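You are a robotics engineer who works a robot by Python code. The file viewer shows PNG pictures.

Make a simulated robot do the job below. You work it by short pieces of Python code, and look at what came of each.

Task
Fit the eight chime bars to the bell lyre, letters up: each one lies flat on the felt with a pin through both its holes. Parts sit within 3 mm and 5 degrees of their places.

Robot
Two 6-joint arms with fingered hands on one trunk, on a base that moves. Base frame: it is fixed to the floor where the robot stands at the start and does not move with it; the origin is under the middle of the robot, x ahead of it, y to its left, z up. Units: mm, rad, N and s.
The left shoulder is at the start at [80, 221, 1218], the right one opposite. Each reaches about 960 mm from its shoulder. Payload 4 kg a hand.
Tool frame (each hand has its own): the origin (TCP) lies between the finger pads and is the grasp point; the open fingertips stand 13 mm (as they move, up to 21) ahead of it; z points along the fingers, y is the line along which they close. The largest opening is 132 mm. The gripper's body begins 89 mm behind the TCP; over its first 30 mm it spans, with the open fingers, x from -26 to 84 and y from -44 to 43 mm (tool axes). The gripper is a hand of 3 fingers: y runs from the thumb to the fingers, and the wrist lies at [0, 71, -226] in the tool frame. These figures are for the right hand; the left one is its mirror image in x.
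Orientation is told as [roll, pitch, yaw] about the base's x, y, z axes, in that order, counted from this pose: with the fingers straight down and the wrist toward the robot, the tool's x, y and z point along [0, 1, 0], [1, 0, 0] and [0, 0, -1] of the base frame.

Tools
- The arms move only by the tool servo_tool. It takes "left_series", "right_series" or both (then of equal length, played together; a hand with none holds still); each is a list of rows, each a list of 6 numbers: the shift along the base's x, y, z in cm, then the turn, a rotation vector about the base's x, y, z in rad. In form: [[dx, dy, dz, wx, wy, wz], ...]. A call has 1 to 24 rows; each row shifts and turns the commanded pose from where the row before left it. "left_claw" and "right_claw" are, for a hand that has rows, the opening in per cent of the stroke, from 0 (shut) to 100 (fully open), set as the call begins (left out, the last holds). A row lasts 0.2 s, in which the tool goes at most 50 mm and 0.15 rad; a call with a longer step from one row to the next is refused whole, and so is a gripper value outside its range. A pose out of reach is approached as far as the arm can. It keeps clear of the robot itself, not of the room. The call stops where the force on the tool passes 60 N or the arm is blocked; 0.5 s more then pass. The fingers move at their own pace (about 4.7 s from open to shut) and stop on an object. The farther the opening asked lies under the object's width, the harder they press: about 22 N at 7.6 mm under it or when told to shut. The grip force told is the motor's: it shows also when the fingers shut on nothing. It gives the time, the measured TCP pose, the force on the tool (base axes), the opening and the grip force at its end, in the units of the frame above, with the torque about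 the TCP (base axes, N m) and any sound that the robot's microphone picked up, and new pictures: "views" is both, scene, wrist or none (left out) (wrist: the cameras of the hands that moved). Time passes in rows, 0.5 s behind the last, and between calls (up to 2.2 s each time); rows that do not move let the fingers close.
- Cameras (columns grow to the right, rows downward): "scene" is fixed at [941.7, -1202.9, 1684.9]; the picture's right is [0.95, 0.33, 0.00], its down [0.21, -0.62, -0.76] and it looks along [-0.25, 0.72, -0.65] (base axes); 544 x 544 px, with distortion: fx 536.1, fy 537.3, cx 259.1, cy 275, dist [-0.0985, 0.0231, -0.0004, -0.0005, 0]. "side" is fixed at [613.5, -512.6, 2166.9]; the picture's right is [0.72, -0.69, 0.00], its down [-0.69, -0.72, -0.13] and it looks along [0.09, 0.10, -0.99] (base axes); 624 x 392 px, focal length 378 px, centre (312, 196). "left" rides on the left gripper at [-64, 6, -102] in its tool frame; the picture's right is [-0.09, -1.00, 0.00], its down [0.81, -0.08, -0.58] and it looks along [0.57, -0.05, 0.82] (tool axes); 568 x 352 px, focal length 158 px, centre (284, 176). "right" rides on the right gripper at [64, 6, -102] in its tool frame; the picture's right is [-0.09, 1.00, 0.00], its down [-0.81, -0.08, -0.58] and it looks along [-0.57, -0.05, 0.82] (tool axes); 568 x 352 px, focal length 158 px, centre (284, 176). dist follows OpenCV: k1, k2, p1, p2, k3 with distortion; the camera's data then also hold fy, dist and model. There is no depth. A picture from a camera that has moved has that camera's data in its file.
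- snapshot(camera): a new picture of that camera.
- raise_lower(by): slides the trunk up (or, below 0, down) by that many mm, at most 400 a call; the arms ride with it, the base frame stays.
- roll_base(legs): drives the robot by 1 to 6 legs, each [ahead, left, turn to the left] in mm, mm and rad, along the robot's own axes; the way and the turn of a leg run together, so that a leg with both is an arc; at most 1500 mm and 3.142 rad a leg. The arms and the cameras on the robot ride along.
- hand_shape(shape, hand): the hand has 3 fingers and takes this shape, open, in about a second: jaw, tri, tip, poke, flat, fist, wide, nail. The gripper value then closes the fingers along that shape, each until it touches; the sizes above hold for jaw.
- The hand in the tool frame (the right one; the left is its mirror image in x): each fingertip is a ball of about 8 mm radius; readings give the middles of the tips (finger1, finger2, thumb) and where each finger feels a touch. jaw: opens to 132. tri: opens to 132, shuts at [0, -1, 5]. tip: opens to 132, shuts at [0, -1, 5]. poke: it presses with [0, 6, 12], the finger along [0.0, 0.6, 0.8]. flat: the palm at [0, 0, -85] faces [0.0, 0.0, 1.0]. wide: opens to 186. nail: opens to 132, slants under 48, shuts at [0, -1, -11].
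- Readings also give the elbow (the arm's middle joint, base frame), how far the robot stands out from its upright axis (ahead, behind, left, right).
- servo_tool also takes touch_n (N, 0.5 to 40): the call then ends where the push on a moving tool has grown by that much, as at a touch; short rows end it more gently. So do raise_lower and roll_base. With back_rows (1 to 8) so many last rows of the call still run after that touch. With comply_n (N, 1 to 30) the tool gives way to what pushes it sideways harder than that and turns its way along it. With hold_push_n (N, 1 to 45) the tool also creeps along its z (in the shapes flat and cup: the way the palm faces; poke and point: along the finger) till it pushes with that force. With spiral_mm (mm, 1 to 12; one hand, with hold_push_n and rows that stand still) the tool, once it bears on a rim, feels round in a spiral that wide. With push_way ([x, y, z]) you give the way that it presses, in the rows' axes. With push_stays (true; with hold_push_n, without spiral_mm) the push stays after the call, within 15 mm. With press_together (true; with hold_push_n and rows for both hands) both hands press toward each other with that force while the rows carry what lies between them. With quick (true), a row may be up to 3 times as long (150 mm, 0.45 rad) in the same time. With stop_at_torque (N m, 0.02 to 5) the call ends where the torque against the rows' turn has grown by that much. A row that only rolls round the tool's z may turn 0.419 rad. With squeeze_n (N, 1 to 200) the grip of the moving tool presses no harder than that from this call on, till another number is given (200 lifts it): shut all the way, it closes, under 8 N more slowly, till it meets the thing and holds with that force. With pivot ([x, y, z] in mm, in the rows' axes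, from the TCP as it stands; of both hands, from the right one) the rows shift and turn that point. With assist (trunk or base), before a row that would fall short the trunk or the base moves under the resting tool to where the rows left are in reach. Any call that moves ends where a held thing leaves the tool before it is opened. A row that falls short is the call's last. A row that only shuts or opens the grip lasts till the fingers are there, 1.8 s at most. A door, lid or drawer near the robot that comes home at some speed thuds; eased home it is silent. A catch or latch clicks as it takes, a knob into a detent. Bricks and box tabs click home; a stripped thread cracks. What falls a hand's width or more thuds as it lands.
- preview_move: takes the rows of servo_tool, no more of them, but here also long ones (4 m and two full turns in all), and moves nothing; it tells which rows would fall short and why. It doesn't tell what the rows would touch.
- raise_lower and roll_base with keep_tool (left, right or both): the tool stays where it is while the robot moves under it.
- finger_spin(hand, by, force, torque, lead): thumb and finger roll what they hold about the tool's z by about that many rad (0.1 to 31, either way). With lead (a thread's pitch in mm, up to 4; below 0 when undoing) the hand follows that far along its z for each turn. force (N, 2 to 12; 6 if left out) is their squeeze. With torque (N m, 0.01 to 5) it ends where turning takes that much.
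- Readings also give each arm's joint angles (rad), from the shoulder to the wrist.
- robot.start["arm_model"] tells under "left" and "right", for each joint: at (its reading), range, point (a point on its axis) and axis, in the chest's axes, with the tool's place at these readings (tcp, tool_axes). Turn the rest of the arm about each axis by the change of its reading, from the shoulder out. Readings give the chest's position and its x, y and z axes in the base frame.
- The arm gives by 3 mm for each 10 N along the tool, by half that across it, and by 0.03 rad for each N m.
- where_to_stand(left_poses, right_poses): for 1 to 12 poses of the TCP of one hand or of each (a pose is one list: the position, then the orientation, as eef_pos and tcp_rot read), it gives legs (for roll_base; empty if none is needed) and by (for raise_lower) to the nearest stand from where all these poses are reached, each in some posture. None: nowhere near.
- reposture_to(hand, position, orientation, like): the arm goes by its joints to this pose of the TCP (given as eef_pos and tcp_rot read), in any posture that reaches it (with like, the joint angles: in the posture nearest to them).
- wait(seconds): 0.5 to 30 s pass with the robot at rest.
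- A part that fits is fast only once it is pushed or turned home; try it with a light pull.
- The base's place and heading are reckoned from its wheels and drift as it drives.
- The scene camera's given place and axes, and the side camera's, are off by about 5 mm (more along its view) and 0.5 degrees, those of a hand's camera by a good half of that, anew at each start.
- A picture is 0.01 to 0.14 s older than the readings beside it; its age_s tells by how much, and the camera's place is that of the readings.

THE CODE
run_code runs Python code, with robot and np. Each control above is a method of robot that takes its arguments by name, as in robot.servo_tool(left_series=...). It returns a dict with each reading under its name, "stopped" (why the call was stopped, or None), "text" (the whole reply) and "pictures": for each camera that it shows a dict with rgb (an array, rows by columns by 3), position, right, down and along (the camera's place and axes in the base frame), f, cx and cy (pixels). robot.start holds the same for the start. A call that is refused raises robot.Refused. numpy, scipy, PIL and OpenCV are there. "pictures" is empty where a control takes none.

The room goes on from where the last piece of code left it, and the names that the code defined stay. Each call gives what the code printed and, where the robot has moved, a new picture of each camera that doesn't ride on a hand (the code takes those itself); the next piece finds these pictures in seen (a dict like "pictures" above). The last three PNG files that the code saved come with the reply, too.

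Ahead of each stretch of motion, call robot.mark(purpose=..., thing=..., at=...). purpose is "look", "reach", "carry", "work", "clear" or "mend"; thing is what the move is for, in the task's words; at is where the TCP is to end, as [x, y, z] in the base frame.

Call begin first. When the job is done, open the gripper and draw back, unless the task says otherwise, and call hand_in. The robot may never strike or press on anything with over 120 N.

Request:
begin()

```text
The code runs in /workdir/runs/start0.
t: 0.0
left_eef_pos: [572.8, 401.6, 657.6]
left_tcp_rot: [0.187, -0.466, -0.044]
left_force: [-0.4, 0.1, -0.7]
left_moment: [0.03, -0.04, 0.0]
left_opening: 132.1
left_gripper_force: 0.1
left_shape: jaw
left_fingertips: [[-12.7, 73.4, 5.3], [11.3, 74.4, 4.6], [-0.5, -74.9, 4.5]]
left_joint angles: [0.3, 0.255, 0.0, 1.501, -0.227, -1.923, -0.302]
left_elbow: [203.0, 255.9, 867.8]
right_eef_pos: [226.9, -347.7, 1262.8]
right_tcp_rot: [-0.001, 0.002, 0.001]
right_force: [0.3, -0.5, -0.2]
right_moment: [0.05, 0.01, -0.01]
right_opening: 132.0
right_gripper_force: 0.1
right_shape: jaw
right_fingertips: [[12.4, 73.8, 4.6], [-12.2, 74.0, 5.3], [-0.2, -75.1, 3.8]]
right_joint angles: [0.531, 1.34, 0.0, 2.283, 0.368, 2.005, -0.262]
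right_elbow: [405.4, -410.4, 1167.5]
trunk travel left (down, up): [-470.0, 370.0]
robot x, y, heading: [2.7, 0.9, 0.0]
stands out: [654.0, 290.0, 423.0, 486.0]
chest position: [3.2, -0.3, 1216.5]
chest axes: [[1.0, 0.0, -0.0026], [0.0, 1.0, 0.0004], [0.0026, -0.0004, 1.0]]
at 0 s; pictures: scene, side
```

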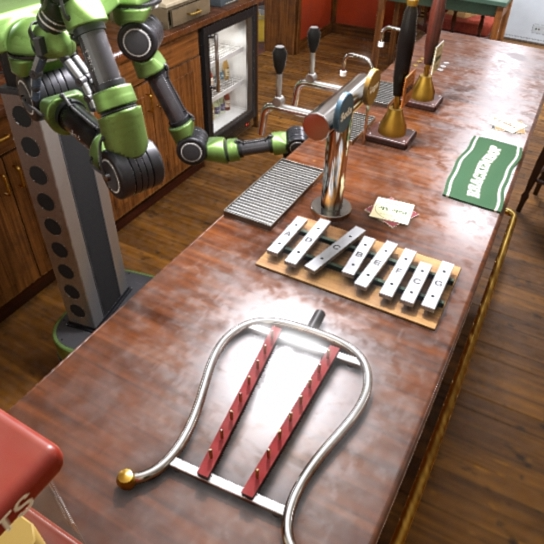

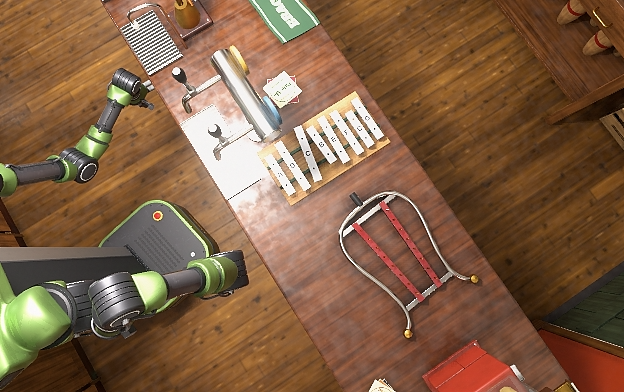

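```python
import cv2
from PIL import Image
s=robot.start
print(s.keys())
for k,v in s['pictures'].items():
    print(k,{a:(b if a!='rgb' else b.shape) for a,b in v.items()})
print(s['arm_model'])
def crop(img,x0,y0,x1,y1,sc,name):
    im=cv2.resize(img[y0:y1,x0:x1],None,fx=sc,fy=sc,interpolation=cv2.INTER_CUBIC)
    Image.fromarray(im).save(name)
P0=s['pictures']
crop(P0['scene']['rgb'],240,190,480,340,5,'a.png')
crop(P0['side']['rgb'],245,80,405,215,7,'b.png')
crop(P0['scene']['rgb'],160,300,390,530,5,'c.png')
```

```text
dict_keys(['stopped', 'text', 't', 'left_eef_pos', 'left_tcp_rot', 'left_force', 'left_moment', 'left_opening', 'left_gripper_force', 'left_shape', 'left_fingertips', 'left_joint angles', 'left_elbow', 'right_eef_pos', 'right_tcp_rot', 'right_force', 'right_moment', 'right_opening', 'right_gripper_force', 'right_shape', 'right_fingertips', 'right_joint angles', 'right_elbow', 'trunk travel left (down, up)', 'robot x, y, heading', 'stands out', 'chest position', 'chest axes', 'pictures', 'arm_model'])
scene {'position': array([  941.7, -1202.9,  1684.9]), 'right': array([0.9453, 0.3263, 0.    ]), 'down': array([ 0.2133, -0.6178, -0.7568]), 'along': array([-0.2469,  0.7154, -0.6536]), 'f': 536.1, 'cx': 259.1, 'cy': 275.0, 'fy': 537.3, 'dist': array([-0.0985,  0.0231, -0.0004, -0.0005,  0.    ]), 'model': 'radial', 'age_s': 0.105, 'rgb': (544, 544, 3)}
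right {'position': array([ 233.8, -281.7, 1365.5]), 'right': array([ 0.9956, -0.0937, -0.0026]), 'down': array([-0.0751, -0.8134,  0.5769]), 'along': array([-0.0562, -0.5743, -0.8167]), 'f': 158.3, 'cx': 284.0, 'cy': 176.0, 'age_s': 0.105, 'rgb': (352, 568, 3)}
left {'position': array([535.2, 321.1, 738.7]), 'right': array([-0.885 , -0.0507, -0.4627]), 'down': array([-0.3575,  0.7106,  0.606 ]), 'along': array([ 0.2981,  0.7017, -0.647 ]), 'f': 158.3, 'cx': 284.0, 'cy': 176.0, 'age_s': 0.107, 'rgb': (352, 568, 3)}
side {'position': array([ 613.5, -512.6, 2166.9]), 'right': array([ 0.7218, -0.6921,  0.    ]), 'down': array([-0.6858, -0.7152, -0.1347]), 'along': array([ 0.0932,  0.0972, -0.9909]), 'f': 378.1, 'cx': 312.0, 'cy': 196.0, 'age_s': 0.119, 'rgb': (392, 624, 3)}
{'left': {'at': [0.29985, 0.25429, 0.0, 1.50063, -0.22724, -1.92335, -0.30177], 'range': [[-1.8675, 1.8675], [-1.15192, 2.16421], [0.0, 0.0], [0.03491, 2.56563], [-2.86234, 2.86234], [-2.00713, 2.00713], [-3.00197, 3.00197]], 'point': [[76.6, 221.3, 103.9], [76.8, 221.3, 0.3], [104.2, 229.6, -108.6], [203.0, 259.9, -352.8], [312.4, 293.7, -369.8], [530.8, 361.2, -326.7], [515.1, 371.8, -394.1]], 'axis': [[-0.0026, 0.0004, 1.0], [0.2954, -0.9554, 0.0011], [0.0, 0.0, 0.0], [0.2954, -0.9554, 0.0011], [-0.9388, -0.2904, -0.1855], [0.3278, -0.9187, -0.2204], [0.2243, -0.1509, 0.9628]], 'slides': [False, False, False, False, False, False, False], 'tcp': [570.3, 401.0, -556.4], 'tool_axes': [[-0.0402, 0.9857, 0.1638], [0.8901, -0.0392, 0.4541], [0.454, 0.1641, -0.8757]]}, 'right': {'at': [0.53093, 1.34076, 0.0, 2.28341, 0.36774, 2.00591, -0.26128], 'range': [[-1.8675, 1.8675], [-1.15192, 2.16421], [0.0, 0.0], [0.03491, 2.56563], [-2.86234, 2.86234], [-2.00713, 2.00713], [-3.00197, 3.00197]], 'point': [[76.6, -220.4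, 104.0], [76.8, -220.4, 0.4], [171.4, -275.9, -25.0], [399.3, -409.6, -47.2], [384.2, -400.9, 67.3], [290.6, -346.2, 273.0], [245.7, -346.3, 219.3]], 'axis': [[0.0026, -0.0004, -1.0], [-0.5063, -0.8624, -0.001], [0.0, 0.0, 0.0], [-0.5063, -0.8624, -0.001], [-0.4025, 0.2353, 0.8847], [-0.1983, -0.9659, 0.1667], [-0.6408, -0.0009, -0.7677]], 'slides': [False, False, False, False, False, False, False], 'tcp': [220.5, -346.5, 47.2], 'tool_axes': [[0.0, 1.0, -0.0012], [1.0, 0.0, 0.0026], [0.0026, -0.0012, -1.0]]}}
at 0 s; pictures: a.png, b.png, c.png
```

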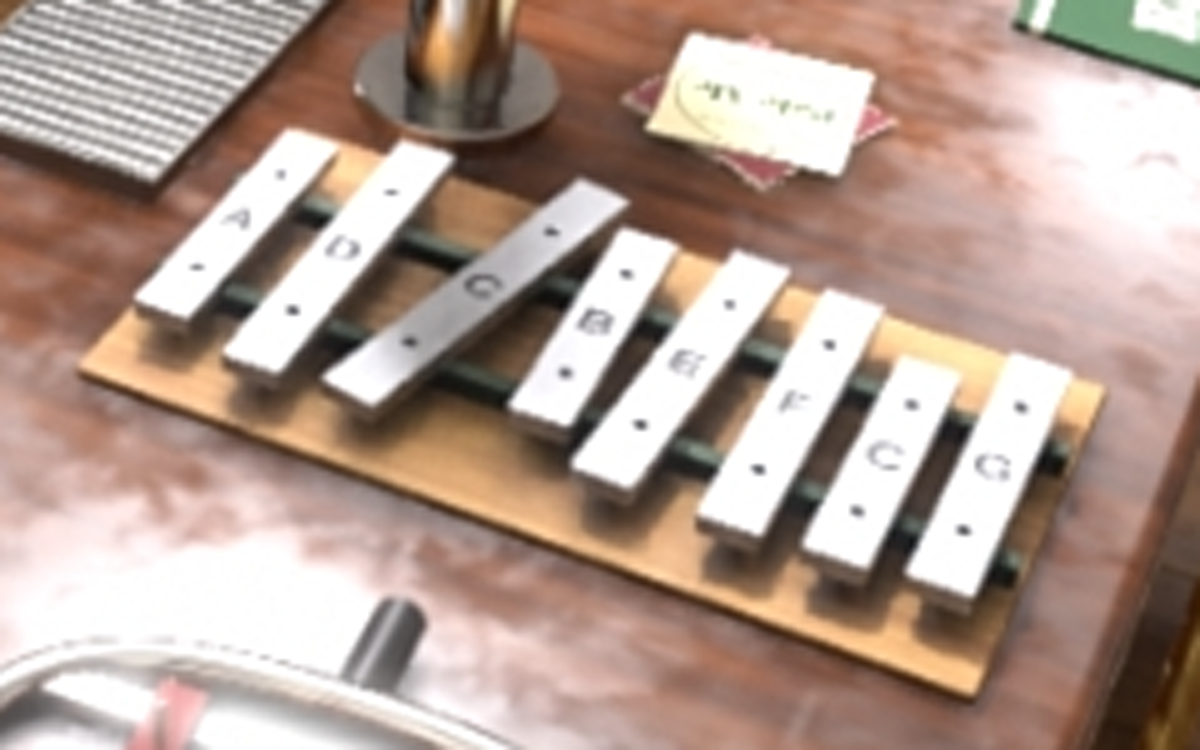

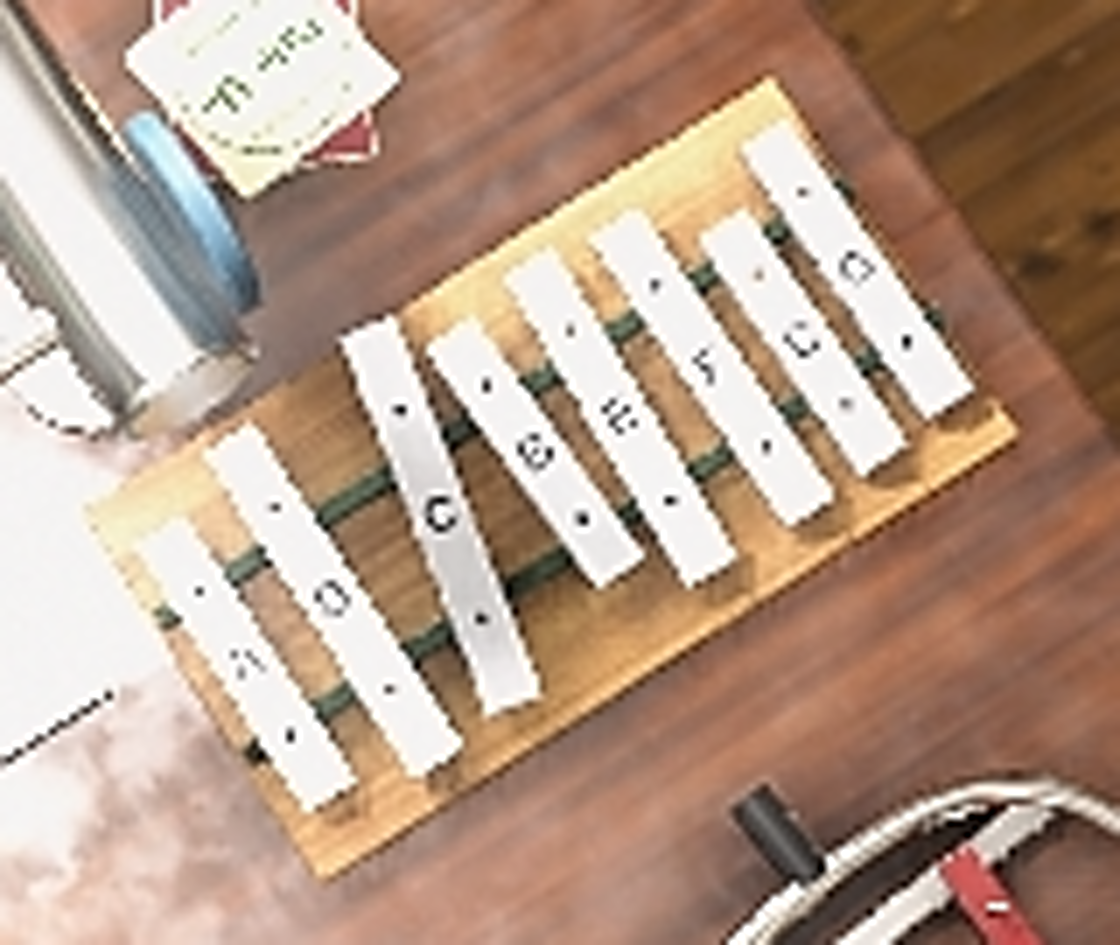

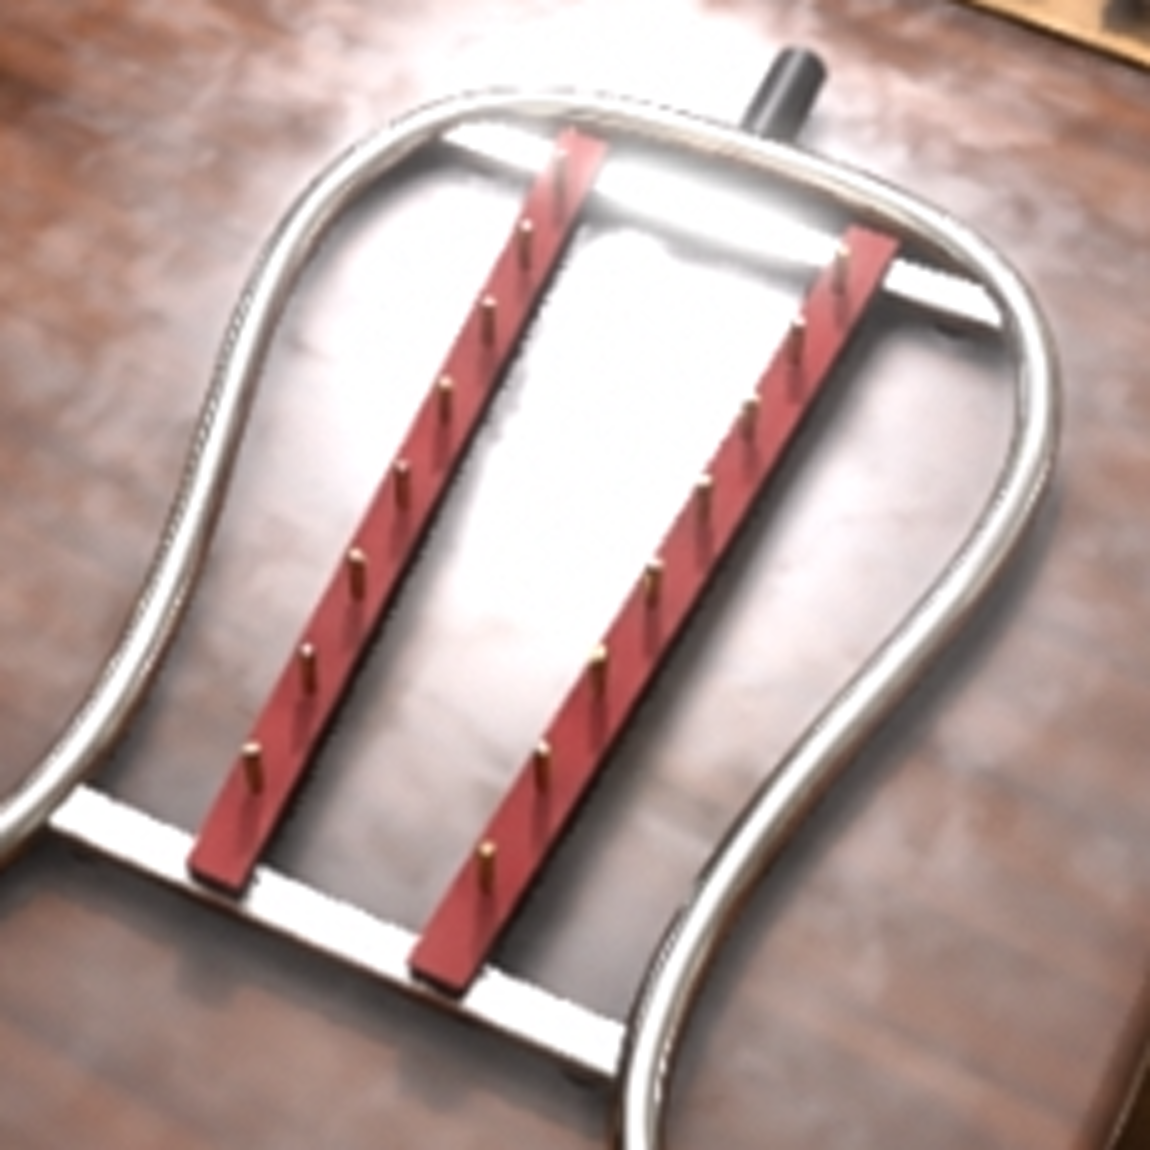

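```python
def snap(cam,n=1):
    acc=[];
    for i in range(n):
        r=robot.snapshot(camera=cam)
        p=r['pictures'][cam]
        acc.append(p['rgb'].astype(np.float32))
    p=dict(p); p['avg']=np.mean(acc,0); p['rgb']=np.clip(p['avg']+0.5,0,255).astype(np.uint8); p['sd']=np.std(acc,0).mean()
    p['reading']={k:v for k,v in r.items() if k not in('pictures',)}
    return p
S0=snap('scene',6); D0=snap('side',6)
print(S0['sd'],D0['sd'],D0['reading'])
R0=snap('right');L0=snap('left')
Image.fromarray(np.vstack([R0['rgb'],L0['rgb']])).resize((1136,1408)).save('a.png')
crop(D0['rgb'],325,180,490,345,7,'b.png')
crop(D0['rgb'],0,0,624,392,2.5,'c.png')
```

```text
0.6739856 0.6577077 {'stopped': None, 'text': 'taken', 'taken': ''}
at 0 s; pictures: a.png, b.png, c.png
```

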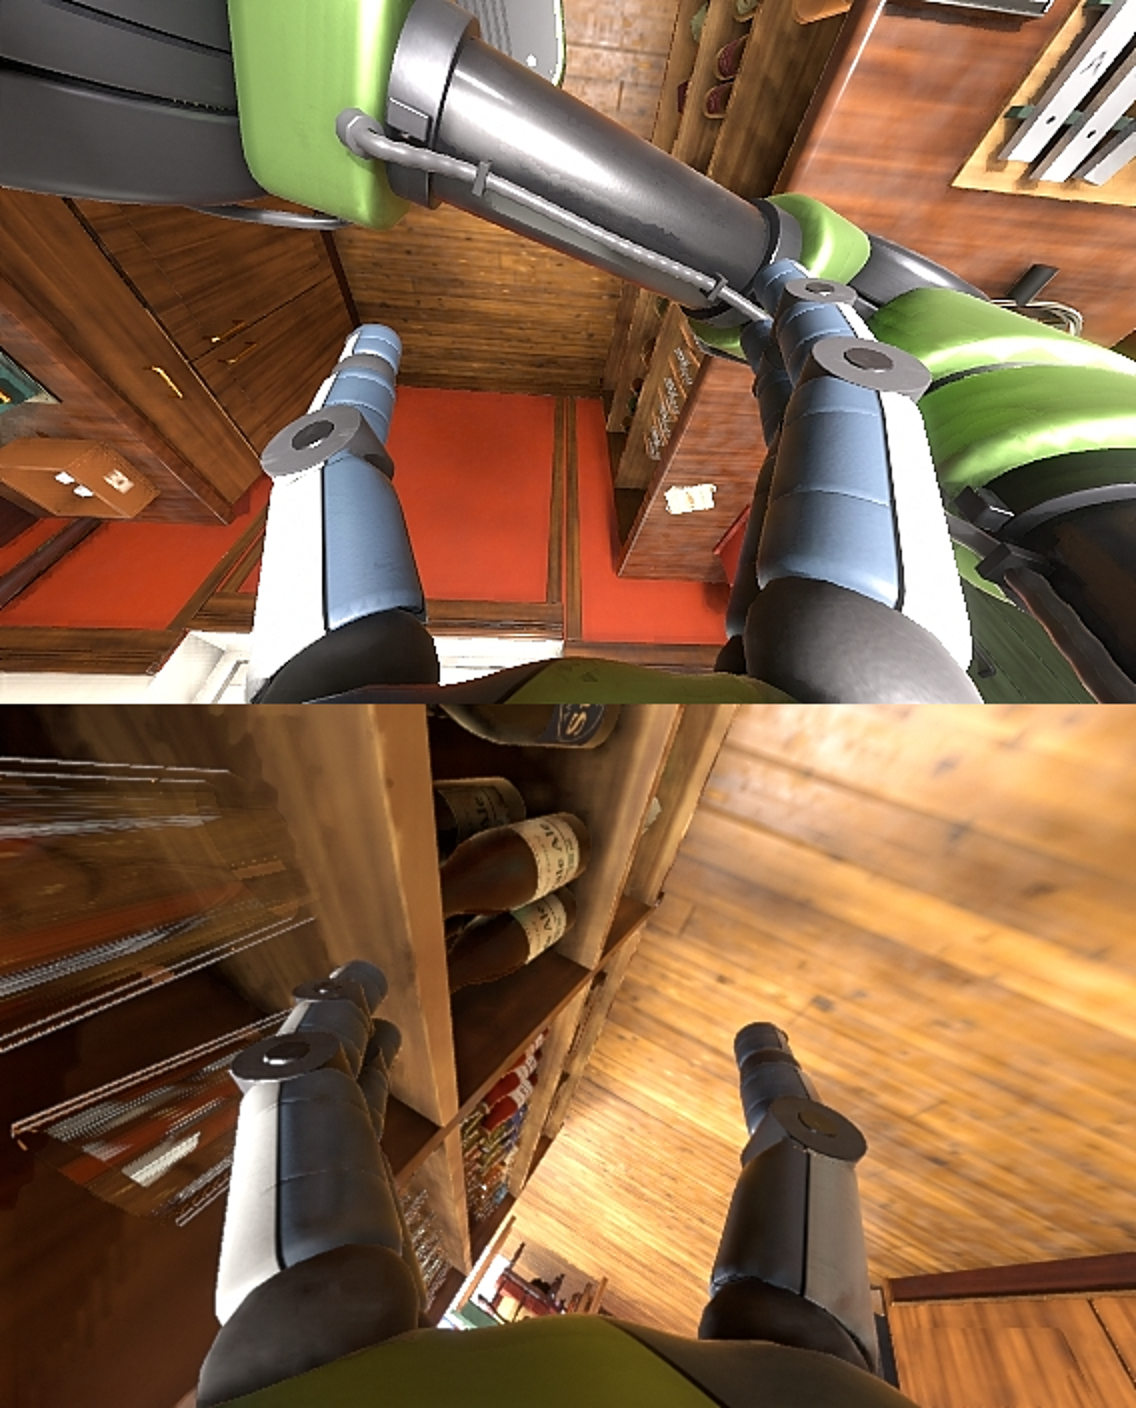

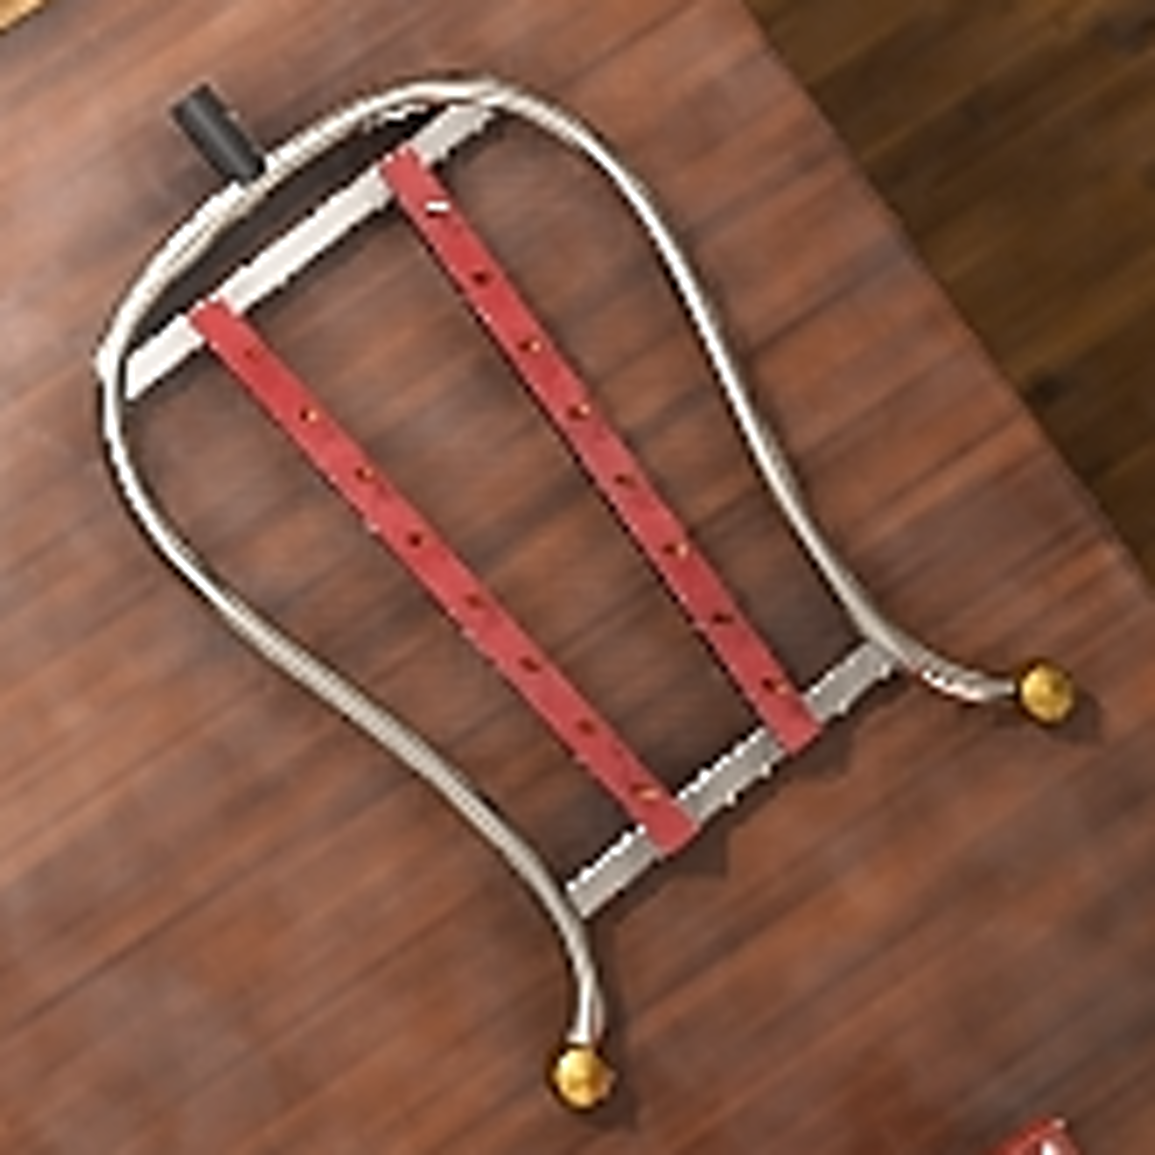

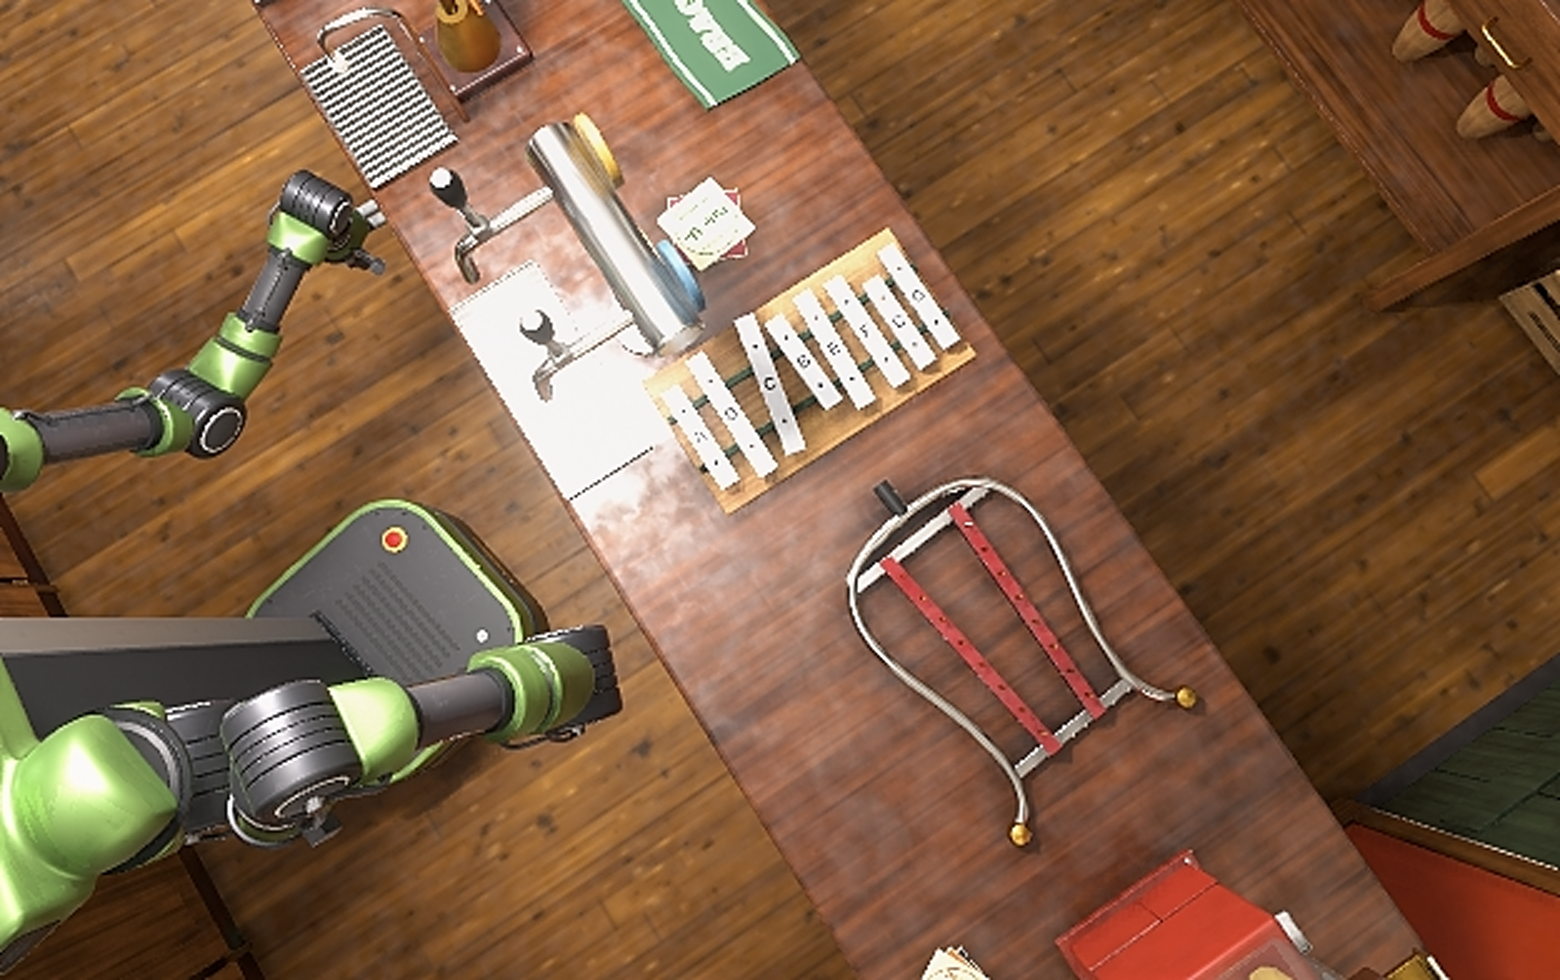

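```python
np.set_printoptions(precision=2,suppress=True,linewidth=170)
from scipy.spatial.transform import Rotation as Rot
from scipy.optimize import least_squares
def camR(p):
    R=np.array([p['right'],p['down'],p['along']],float).T
    u,_,vt=np.linalg.svd(R); return u@vt
def ray(p,uv):
    uv=np.asarray(uv,float)
    if 'dist' in p:
        K=np.array([[p['f'],0,p['cx']],[0,p['fy'],p['cy']],[0,0,1]])
        xy=cv2.undistortPoints(uv.reshape(1,1,2),K,np.array(p['dist'])).ravel()
    else: xy=(uv-[p['cx'],p['cy']])/p['f']
    d=camR(p)@np.r_[xy,1]; return np.array(p['position'],float),d/np.linalg.norm(d)
def proj(p,X):
    X=np.atleast_2d(X); c=(X-p['position'])@camR(p); x=c[:,0]/c[:,2]; y=c[:,1]/c[:,2]
    if 'dist' in p:
        k1,k2,p1,p2,k3=p['dist']; r2=x*x+y*y; g=1+k1*r2+k2*r2*r2+k3*r2**3
        x,y=x*g+2*p1*x*y+p2*(r2+2*x*x), y*g+p1*(r2+2*y*y)+2*p2*x*y
    return np.c_[x*p['f']+p['cx'],y*p.get('fy',p['f'])+p['cy']]
def tri(obs):
    A=np.zeros((3,3));b=np.zeros(3);rs=[ray(p,uv) for p,uv in obs]
    for o,d in rs:
        M=np.eye(3)-np.outer(d,d);A+=M;b+=M@o
    X=np.linalg.solve(A,b)
    return X,[round(float(np.linalg.norm(np.cross(X-o,d))),1) for o,d in rs]
def onz(p,uv,z):
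    o,d=ray(p,uv); return o+d*(z-o[2])/d[2]
sa=lambda X,Y:(240+X/5,190+Y/5); sb=lambda X,Y:(245+X/7,80+Y/7); sc_=lambda X,Y:(160+X/5,300+Y/5); sd=lambda X,Y:(325+X/7,180+Y/7)
holes={'A':[((281,175),(200,591)),((197,267),(291,736))],'D':[((391,192),(275,507)),((293,310),(390,689))],'C':[((552,232),(400,410)),((409,342),(481,618))],
'B':[((626,274),(486,385)),((566,373),(583,519))],'E':[((729,304),(570,330)),((640,425),(671,500))],'F':[((829,345),(656,285)),((758,469),(767,446))],
'c':[((911,405),(759,274)),((857,511),(847,404))],'G':[((1021,407),(802,191)),((963,530),(907,341))]}
H0={}
for k,v in holes.items():
    r=[tri([(S0,sa(*a)),(D0,sb(*b))]) for a,b in v]
    H0[k]=np.array([r[0][0],r[1][0]]); d=r[0][0]-r[1][0]
    print(k,r[0],r[1],np.linalg.norm(d).round(1),np.degrees(np.arctan2(d[1],d[0])).round(1))
pl=[((561,156),(258,352)),((526,227),(311,413)),((488,303),(367,473)),((446,383),(421,537)),((402,467),(479,599)),((356,556),(536,661)),((306,651),(592,724)),((251,751),(652,791))]
pr=[((841,251),(443,205)),((797,324),(487,274)),((751,402),(535,344)),((703,483),(584,409)),((653,568),(632,478)),((598,655),(682,549)),((542,751),(729,615)),((486,850),(779,685))]
PL0=[];PR0=[]
for (a,b),(c,d) in zip(pl,pr):
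    l=tri([(S0,sc_(*a)),(D0,sd(*b))]); r=tri([(S0,sc_(*c)),(D0,sd(*d))]); PL0.append(l[0]);PR0.append(r[0]); e=r[0]-l[0]
    print(l,r,np.linalg.norm(e).round(1),np.degrees(np.arctan2(e[1],e[0])).round(1))
print('board',tri([(S0,sa(80,370)),(D0,sb(322,880))]),tri([(S0,sa(975,693)),(D0,sb(1017,432))]),tri([(S0,sa(1106,386)),(D0,sb(772,76))]))
print('felt',tri([(S0,sc_(188,863)),(D0,sd(668,853))]),tri([(S0,sc_(463,987)),(D0,sd(822,730))]),tri([(S0,sc_(900,240)),(D0,sd(410,146))]))
print('ball',tri([(S0,(126,478)),(D0,sd(582,1076))]))
print('tap end',tri([(S0,(316,125)),(D0,sb(190,390))]))
print('tap handle',tri([(S0,(279,48)),(D0,(536/2.5,325/2.5))]))
```

```text
A (array([ 702.55, -239.11,  980.42]), [4.6, 4.6]) (array([ 686.82, -316.78,  980.38]), [4.4, 4.4]) 79.2 78.5
D (array([ 753.46, -234.34,  980.1 ]), [5.5, 5.5]) (array([ 734.19, -332.13,  980.55]), [4.3, 4.3]) 99.7 78.9
C (array([ 827.33, -240.41,  980.14]), [4.7, 4.7]) (array([ 786.39, -337.17,  981.01]), [4.7, 4.7]) 105.1 67.1
B (array([ 864.07, -259.27,  979.97]), [4.9, 4.9]) (array([ 852.47, -335.95,  981.22]), [4.4, 4.4]) 77.6 81.4
E (array([ 909.97, -267.51,  981.57]), [4.9, 4.9]) (array([ 887.69, -357.45,  980.51]), [4.7, 4.7]) 92.7 76.1
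F (array([ 954.36, -279.18,  979.91]), [4.8, 4.8]) (array([ 937.21, -369.83,  981.56]), [4.6, 4.6]) 92.3 79.3
c (array([ 991.9 , -308.77,  981.17]), [5.1, 5.1]) (array([ 978.01, -381.05,  980.92]), [4.6, 4.6]) 73.6 79.1
G (array([1035.39, -293.65,  979.98]), [4.7, 4.7]) (array([1019.05, -378.95,  981.35]), [4.7, 4.7]) 86.9 79.2
(array([ 756.59, -582.93,  997.37]), [4.4, 4.4]) (array([ 860.76, -593.6 ,  997.49]), [5.2, 5.2]) 104.7 -5.8
(array([ 755.02, -617.92,  996.7 ]), [4.0, 4.0]) (array([ 853.82, -628.58,  996.24]), [4.6, 4.6]) 99.4 -6.2
(array([ 754.01, -653.58,  996.46]), [4.3, 4.3]) (array([ 847.45, -664.84,  996.12]), [4.2, 4.2]) 94.1 -6.9
(array([ 751.76, -689.44,  995.93]), [4.0, 4.0]) (array([ 842.06, -700.01,  995.91]), [4.9, 4.9]) 90.9 -6.7
(array([ 750.59, -725.76,  996.79]), [4.4, 4.4]) (array([ 836.02, -735.51,  995.84]), [4.6, 4.6]) 86.0 -6.5
(array([ 749.31, -761.61,  996.95]), [4.7, 4.7]) (array([ 829.54, -771.56,  997.84]), [4.4, 4.4]) 80.9 -7.1
(array([ 747.54, -797.4 ,  996.36]), [4.9, 4.9]) (array([ 823.94, -806.04,  995.94]), [4.8, 4.8]) 76.9 -6.4
(array([ 745.7 , -834.64,  998.22]), [5.0, 5.0]) (array([ 818.53, -841.4 ,  996.53]), [4.1, 4.1]) 73.2 -5.3
board (array([ 652.56, -371.65,  956.37]), [4.5, 4.5]) (array([1033.65, -443.14,  958.54]), [4.0, 4.0]) (array([1072.77, -239.04,  958.37]), [5.1, 5.1])
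felt (array([ 735.35, -863.25,  976.76]), [3.8, 3.8]) (array([ 822.14, -873.04,  977.3 ]), [3.5, 3.5]) (array([ 875.09, -565.15,  977.44]), [3.4, 3.4])
ball (array([ 641.16, -904.19,  973.35]), [3.9, 3.9])
tap end (array([ 731.7 , -238.77, 1227.07]), [4.6, 4.6])
tap handle (array([ 632.29, -174.21, 1346.02]), [4.1, 4.1])
at 0 s; pictures: none, as the robot has not moved
```

```python
se=lambda X,Y:(X/2.5,Y/2.5)
for uv in [(255,5),(450,312),(570,500),(700,715),(850,975)]: print('edge',onz(D0,se(*uv),950))
for uv in [(800,50),(1100,490),(1400,930)]: print('far edge',onz(D0,se(*uv),950))
for z in (200,300):
  print([onz(D0,se(*uv),z).round(0) for uv in [(250,612),(345,515),(390,500),(430,512),(520,610),(525,640)]])
crop(S0['rgb'],230,10,420,230,6,'a.png')
crop(D0['rgb'],160,35,310,200,7,'b.png')
crop(S0['rgb'],0,0,320,380,3.5,'c.png')
```

```text
edge [671.85 607.67 950.  ]
edge [576.15  84.2  950.  ]
edge [ 522.26 -214.1   950.  ]
edge [ 457.52 -529.8   950.  ]
edge [ 377.91 -881.13  950.  ]
far edge [1174.25   32.13  950.  ]
far edge [1028.06 -680.96  950.  ]
far edge [  899.27 -1309.18   950.  ]
[array([-167.,  254.,  200.]), array([105., 272., 200.]), array([194., 231., 200.]), array([238., 154., 200.]), array([ 238., -129.,  200.]), array([ 205., -181.,  200.])]
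[array([-127.,  215.,  300.]), array([131., 232., 300.]), array([215., 193., 300.]), array([257., 120., 300.]), array([ 257., -148.,  300.]), array([ 226., -198.,  300.])]
at 0 s; pictures: a.png, b.png, c.png
```

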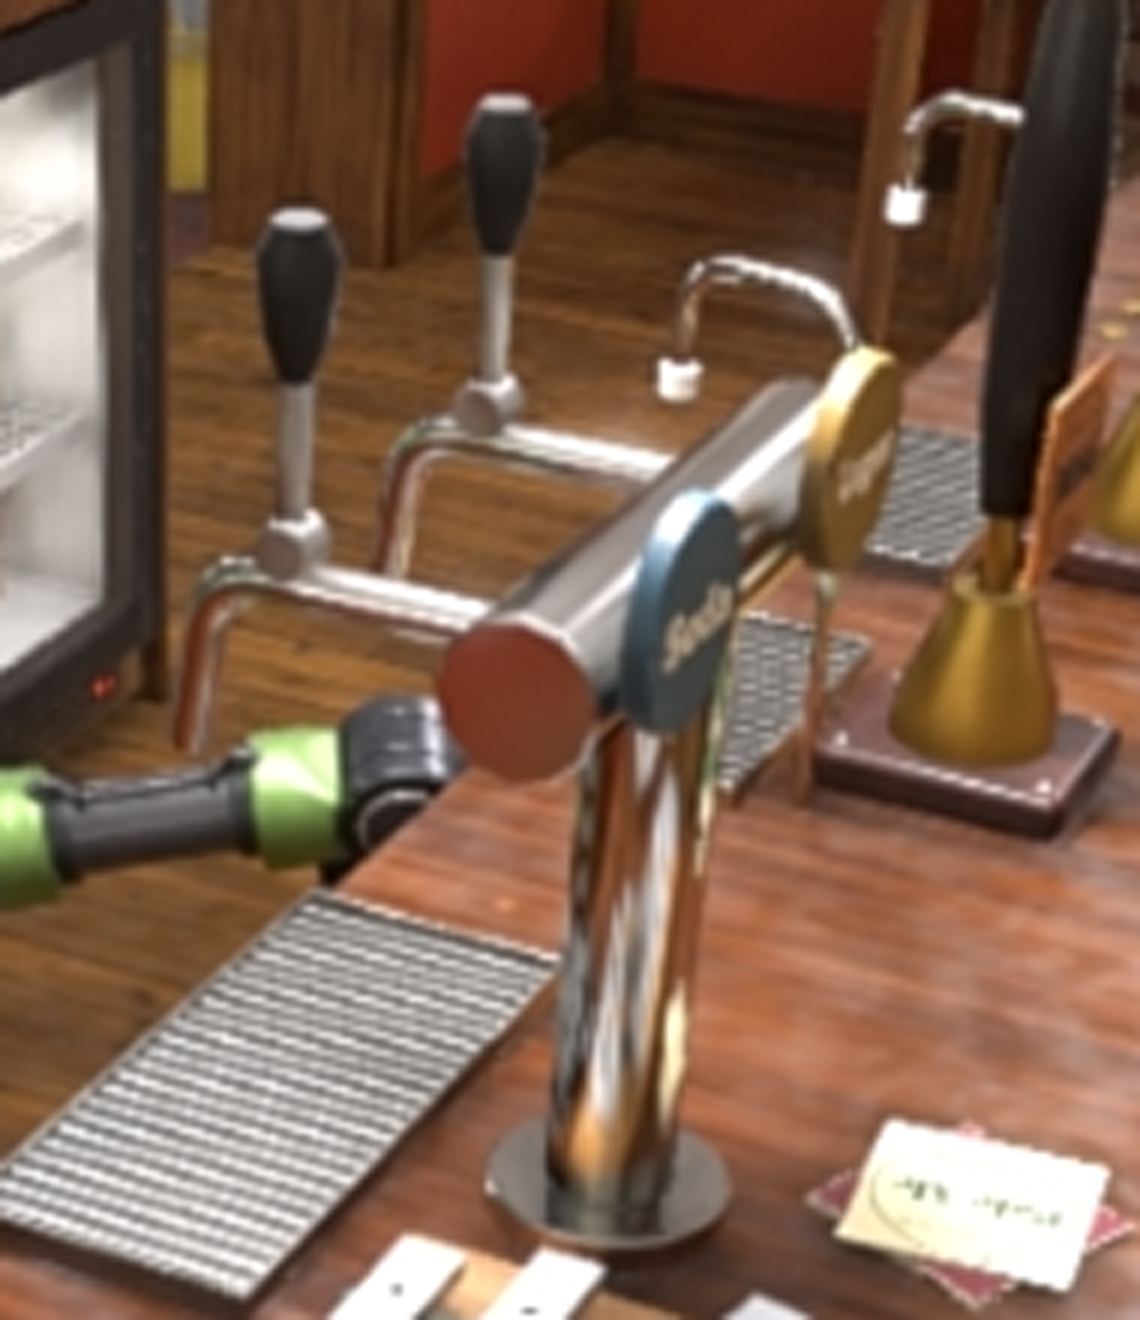

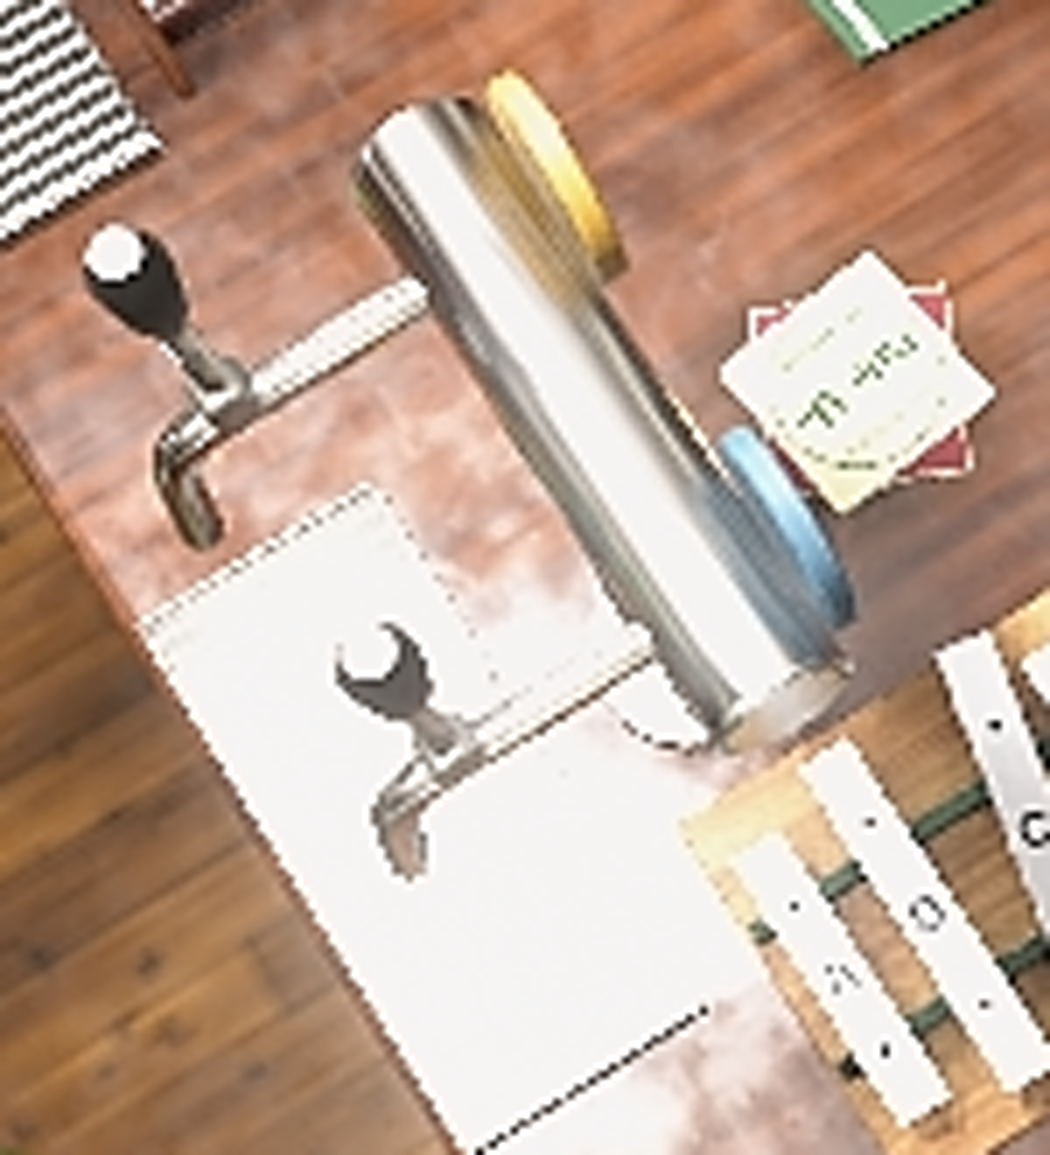

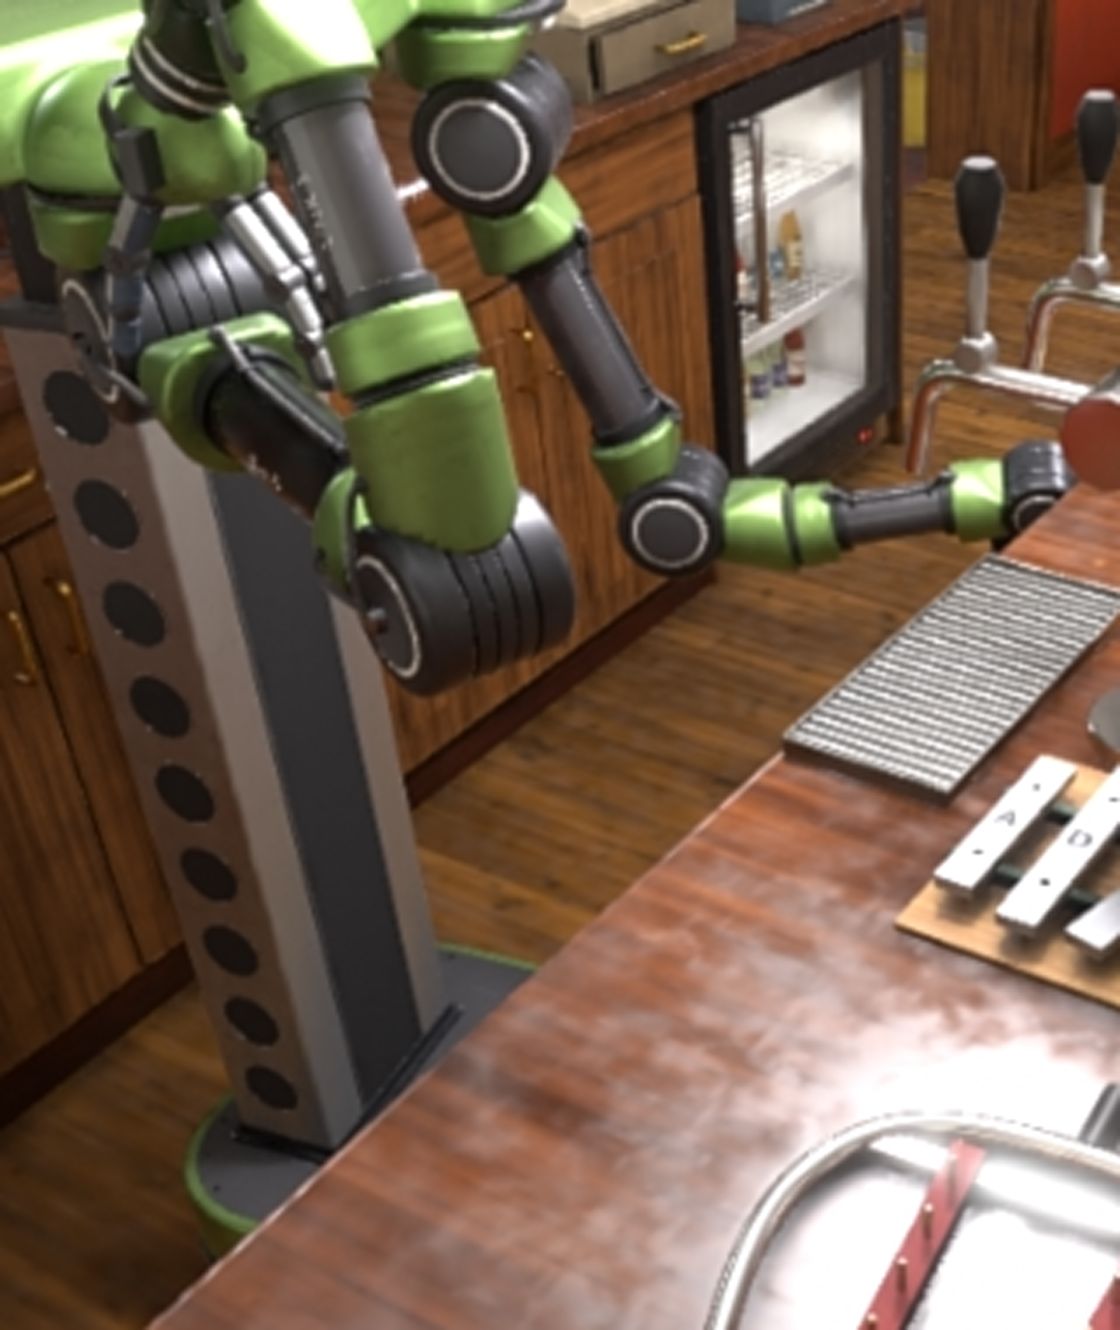

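```python
f1=lambda X,Y:(230+X/6,10+Y/6); f2=lambda X,Y:(160+X/7,35+Y/7)
for n,a,b in [('tube end',(516,700),(788,712)),('handle1',(298,218),(366,650)),('handle2',(505,103),(116,252)),('spout1',(190,745),(410,868)),('badge top',(705,495),(775,490)),('knuckle',(295,540),(447,742))]:
    print(n,tri([(S0,f1(*a)),(D0,f2(*b))]))
print('tower base',onz(S0,f1(608,1185),953))
X=tri([(S0,f1(516,700)),(D0,f2(788,712))])[0]; print('tube r',76/6/536*((X-S0['position'])@S0['along']))
AM=s['arm_model']
def fk(hand,q):
    m=AM[hand]; R=np.eye(3); t=np.zeros(3); pts=[];axs=[]
    for i in range(7):
        a=np.array(m['axis'][i],float); p=np.array(m['point'][i],float)
        pts.append(R@p+t); axs.append(R@a)
        if np.linalg.norm(a)<0.5: continue
        Ri=Rot.from_rotvec(a/np.linalg.norm(a)*(q[i]-m['at'][i])).as_matrix()
        t=R@(p-Ri@p)+t; R=R@Ri
    return R@np.array(m['tcp'])+t, R@np.array(m['tool_axes']).T, np.array(pts), np.array(axs)
RB=np.array([[0,1,0],[1,0,0],[0,0,-1.]]).T
def rpy2R(r): return Rot.from_euler('xyz',r).as_matrix()@RB
def R2rpy(R): return Rot.from_matrix(R@RB.T).as_euler('xyz')
C0=np.array(s['chest position']); CA=np.array(s['chest axes']).T
im=cv2.resize(D0['rgb'],None,fx=5,fy=5,interpolation=cv2.INTER_CUBIC)
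for h in('left','right'):
    p,R,pts,axs=fk(h,s[h+'_joint angles']); print(h,C0+CA@p,R2rpy(CA@R),s[h+'_tcp_rot'])
    W=C0+pts@CA.T
    for i,(u,w) in enumerate(zip(proj(D0,W),W)):
        d=(w-D0['position'])@D0['along']
        if i in(1,3,5,6): cv2.circle(im,tuple((u*5).astype(int)),int(50*378/d*5),(0,255,255),1); cv2.circle(im,tuple((u*5).astype(int)),3,(255,0,0),-1)
        if i==5: cv2.circle(im,tuple((u*5).astype(int)),int(70*378/d*5),(255,0,255),1)
Image.fromarray(im[250:1960,0:1400]).save('a.png')
```

```text
tube end (array([ 731.67, -240.37, 1224.12]), [4.0, 4.0])
handle1 (array([ 631.92, -167.91, 1347.42]), [4.3, 4.3])
handle2 (array([ 662.22,  -10.36, 1346.22]), [4.8, 4.8])
spout1 (array([ 591.76, -161.7 , 1148.76]), [3.2, 3.2])
badge top (array([ 777.18, -195.06, 1282.6 ]), [1.9, 1.9])
knuckle (array([ 633.15, -166.84, 1236.01]), [4.3, 4.3])
tower base [ 750.28 -104.95  953.  ]
tube r 24.615352170670537
left [572.57 401.08 659.3 ] [ 0.19 -0.47 -0.04] [0.187, -0.466, -0.044]
right [ 223.67 -346.79 1262.99] [0. 0. 0.] [-0.001, 0.002, 0.001]
at 0 s; pictures: a.png
```

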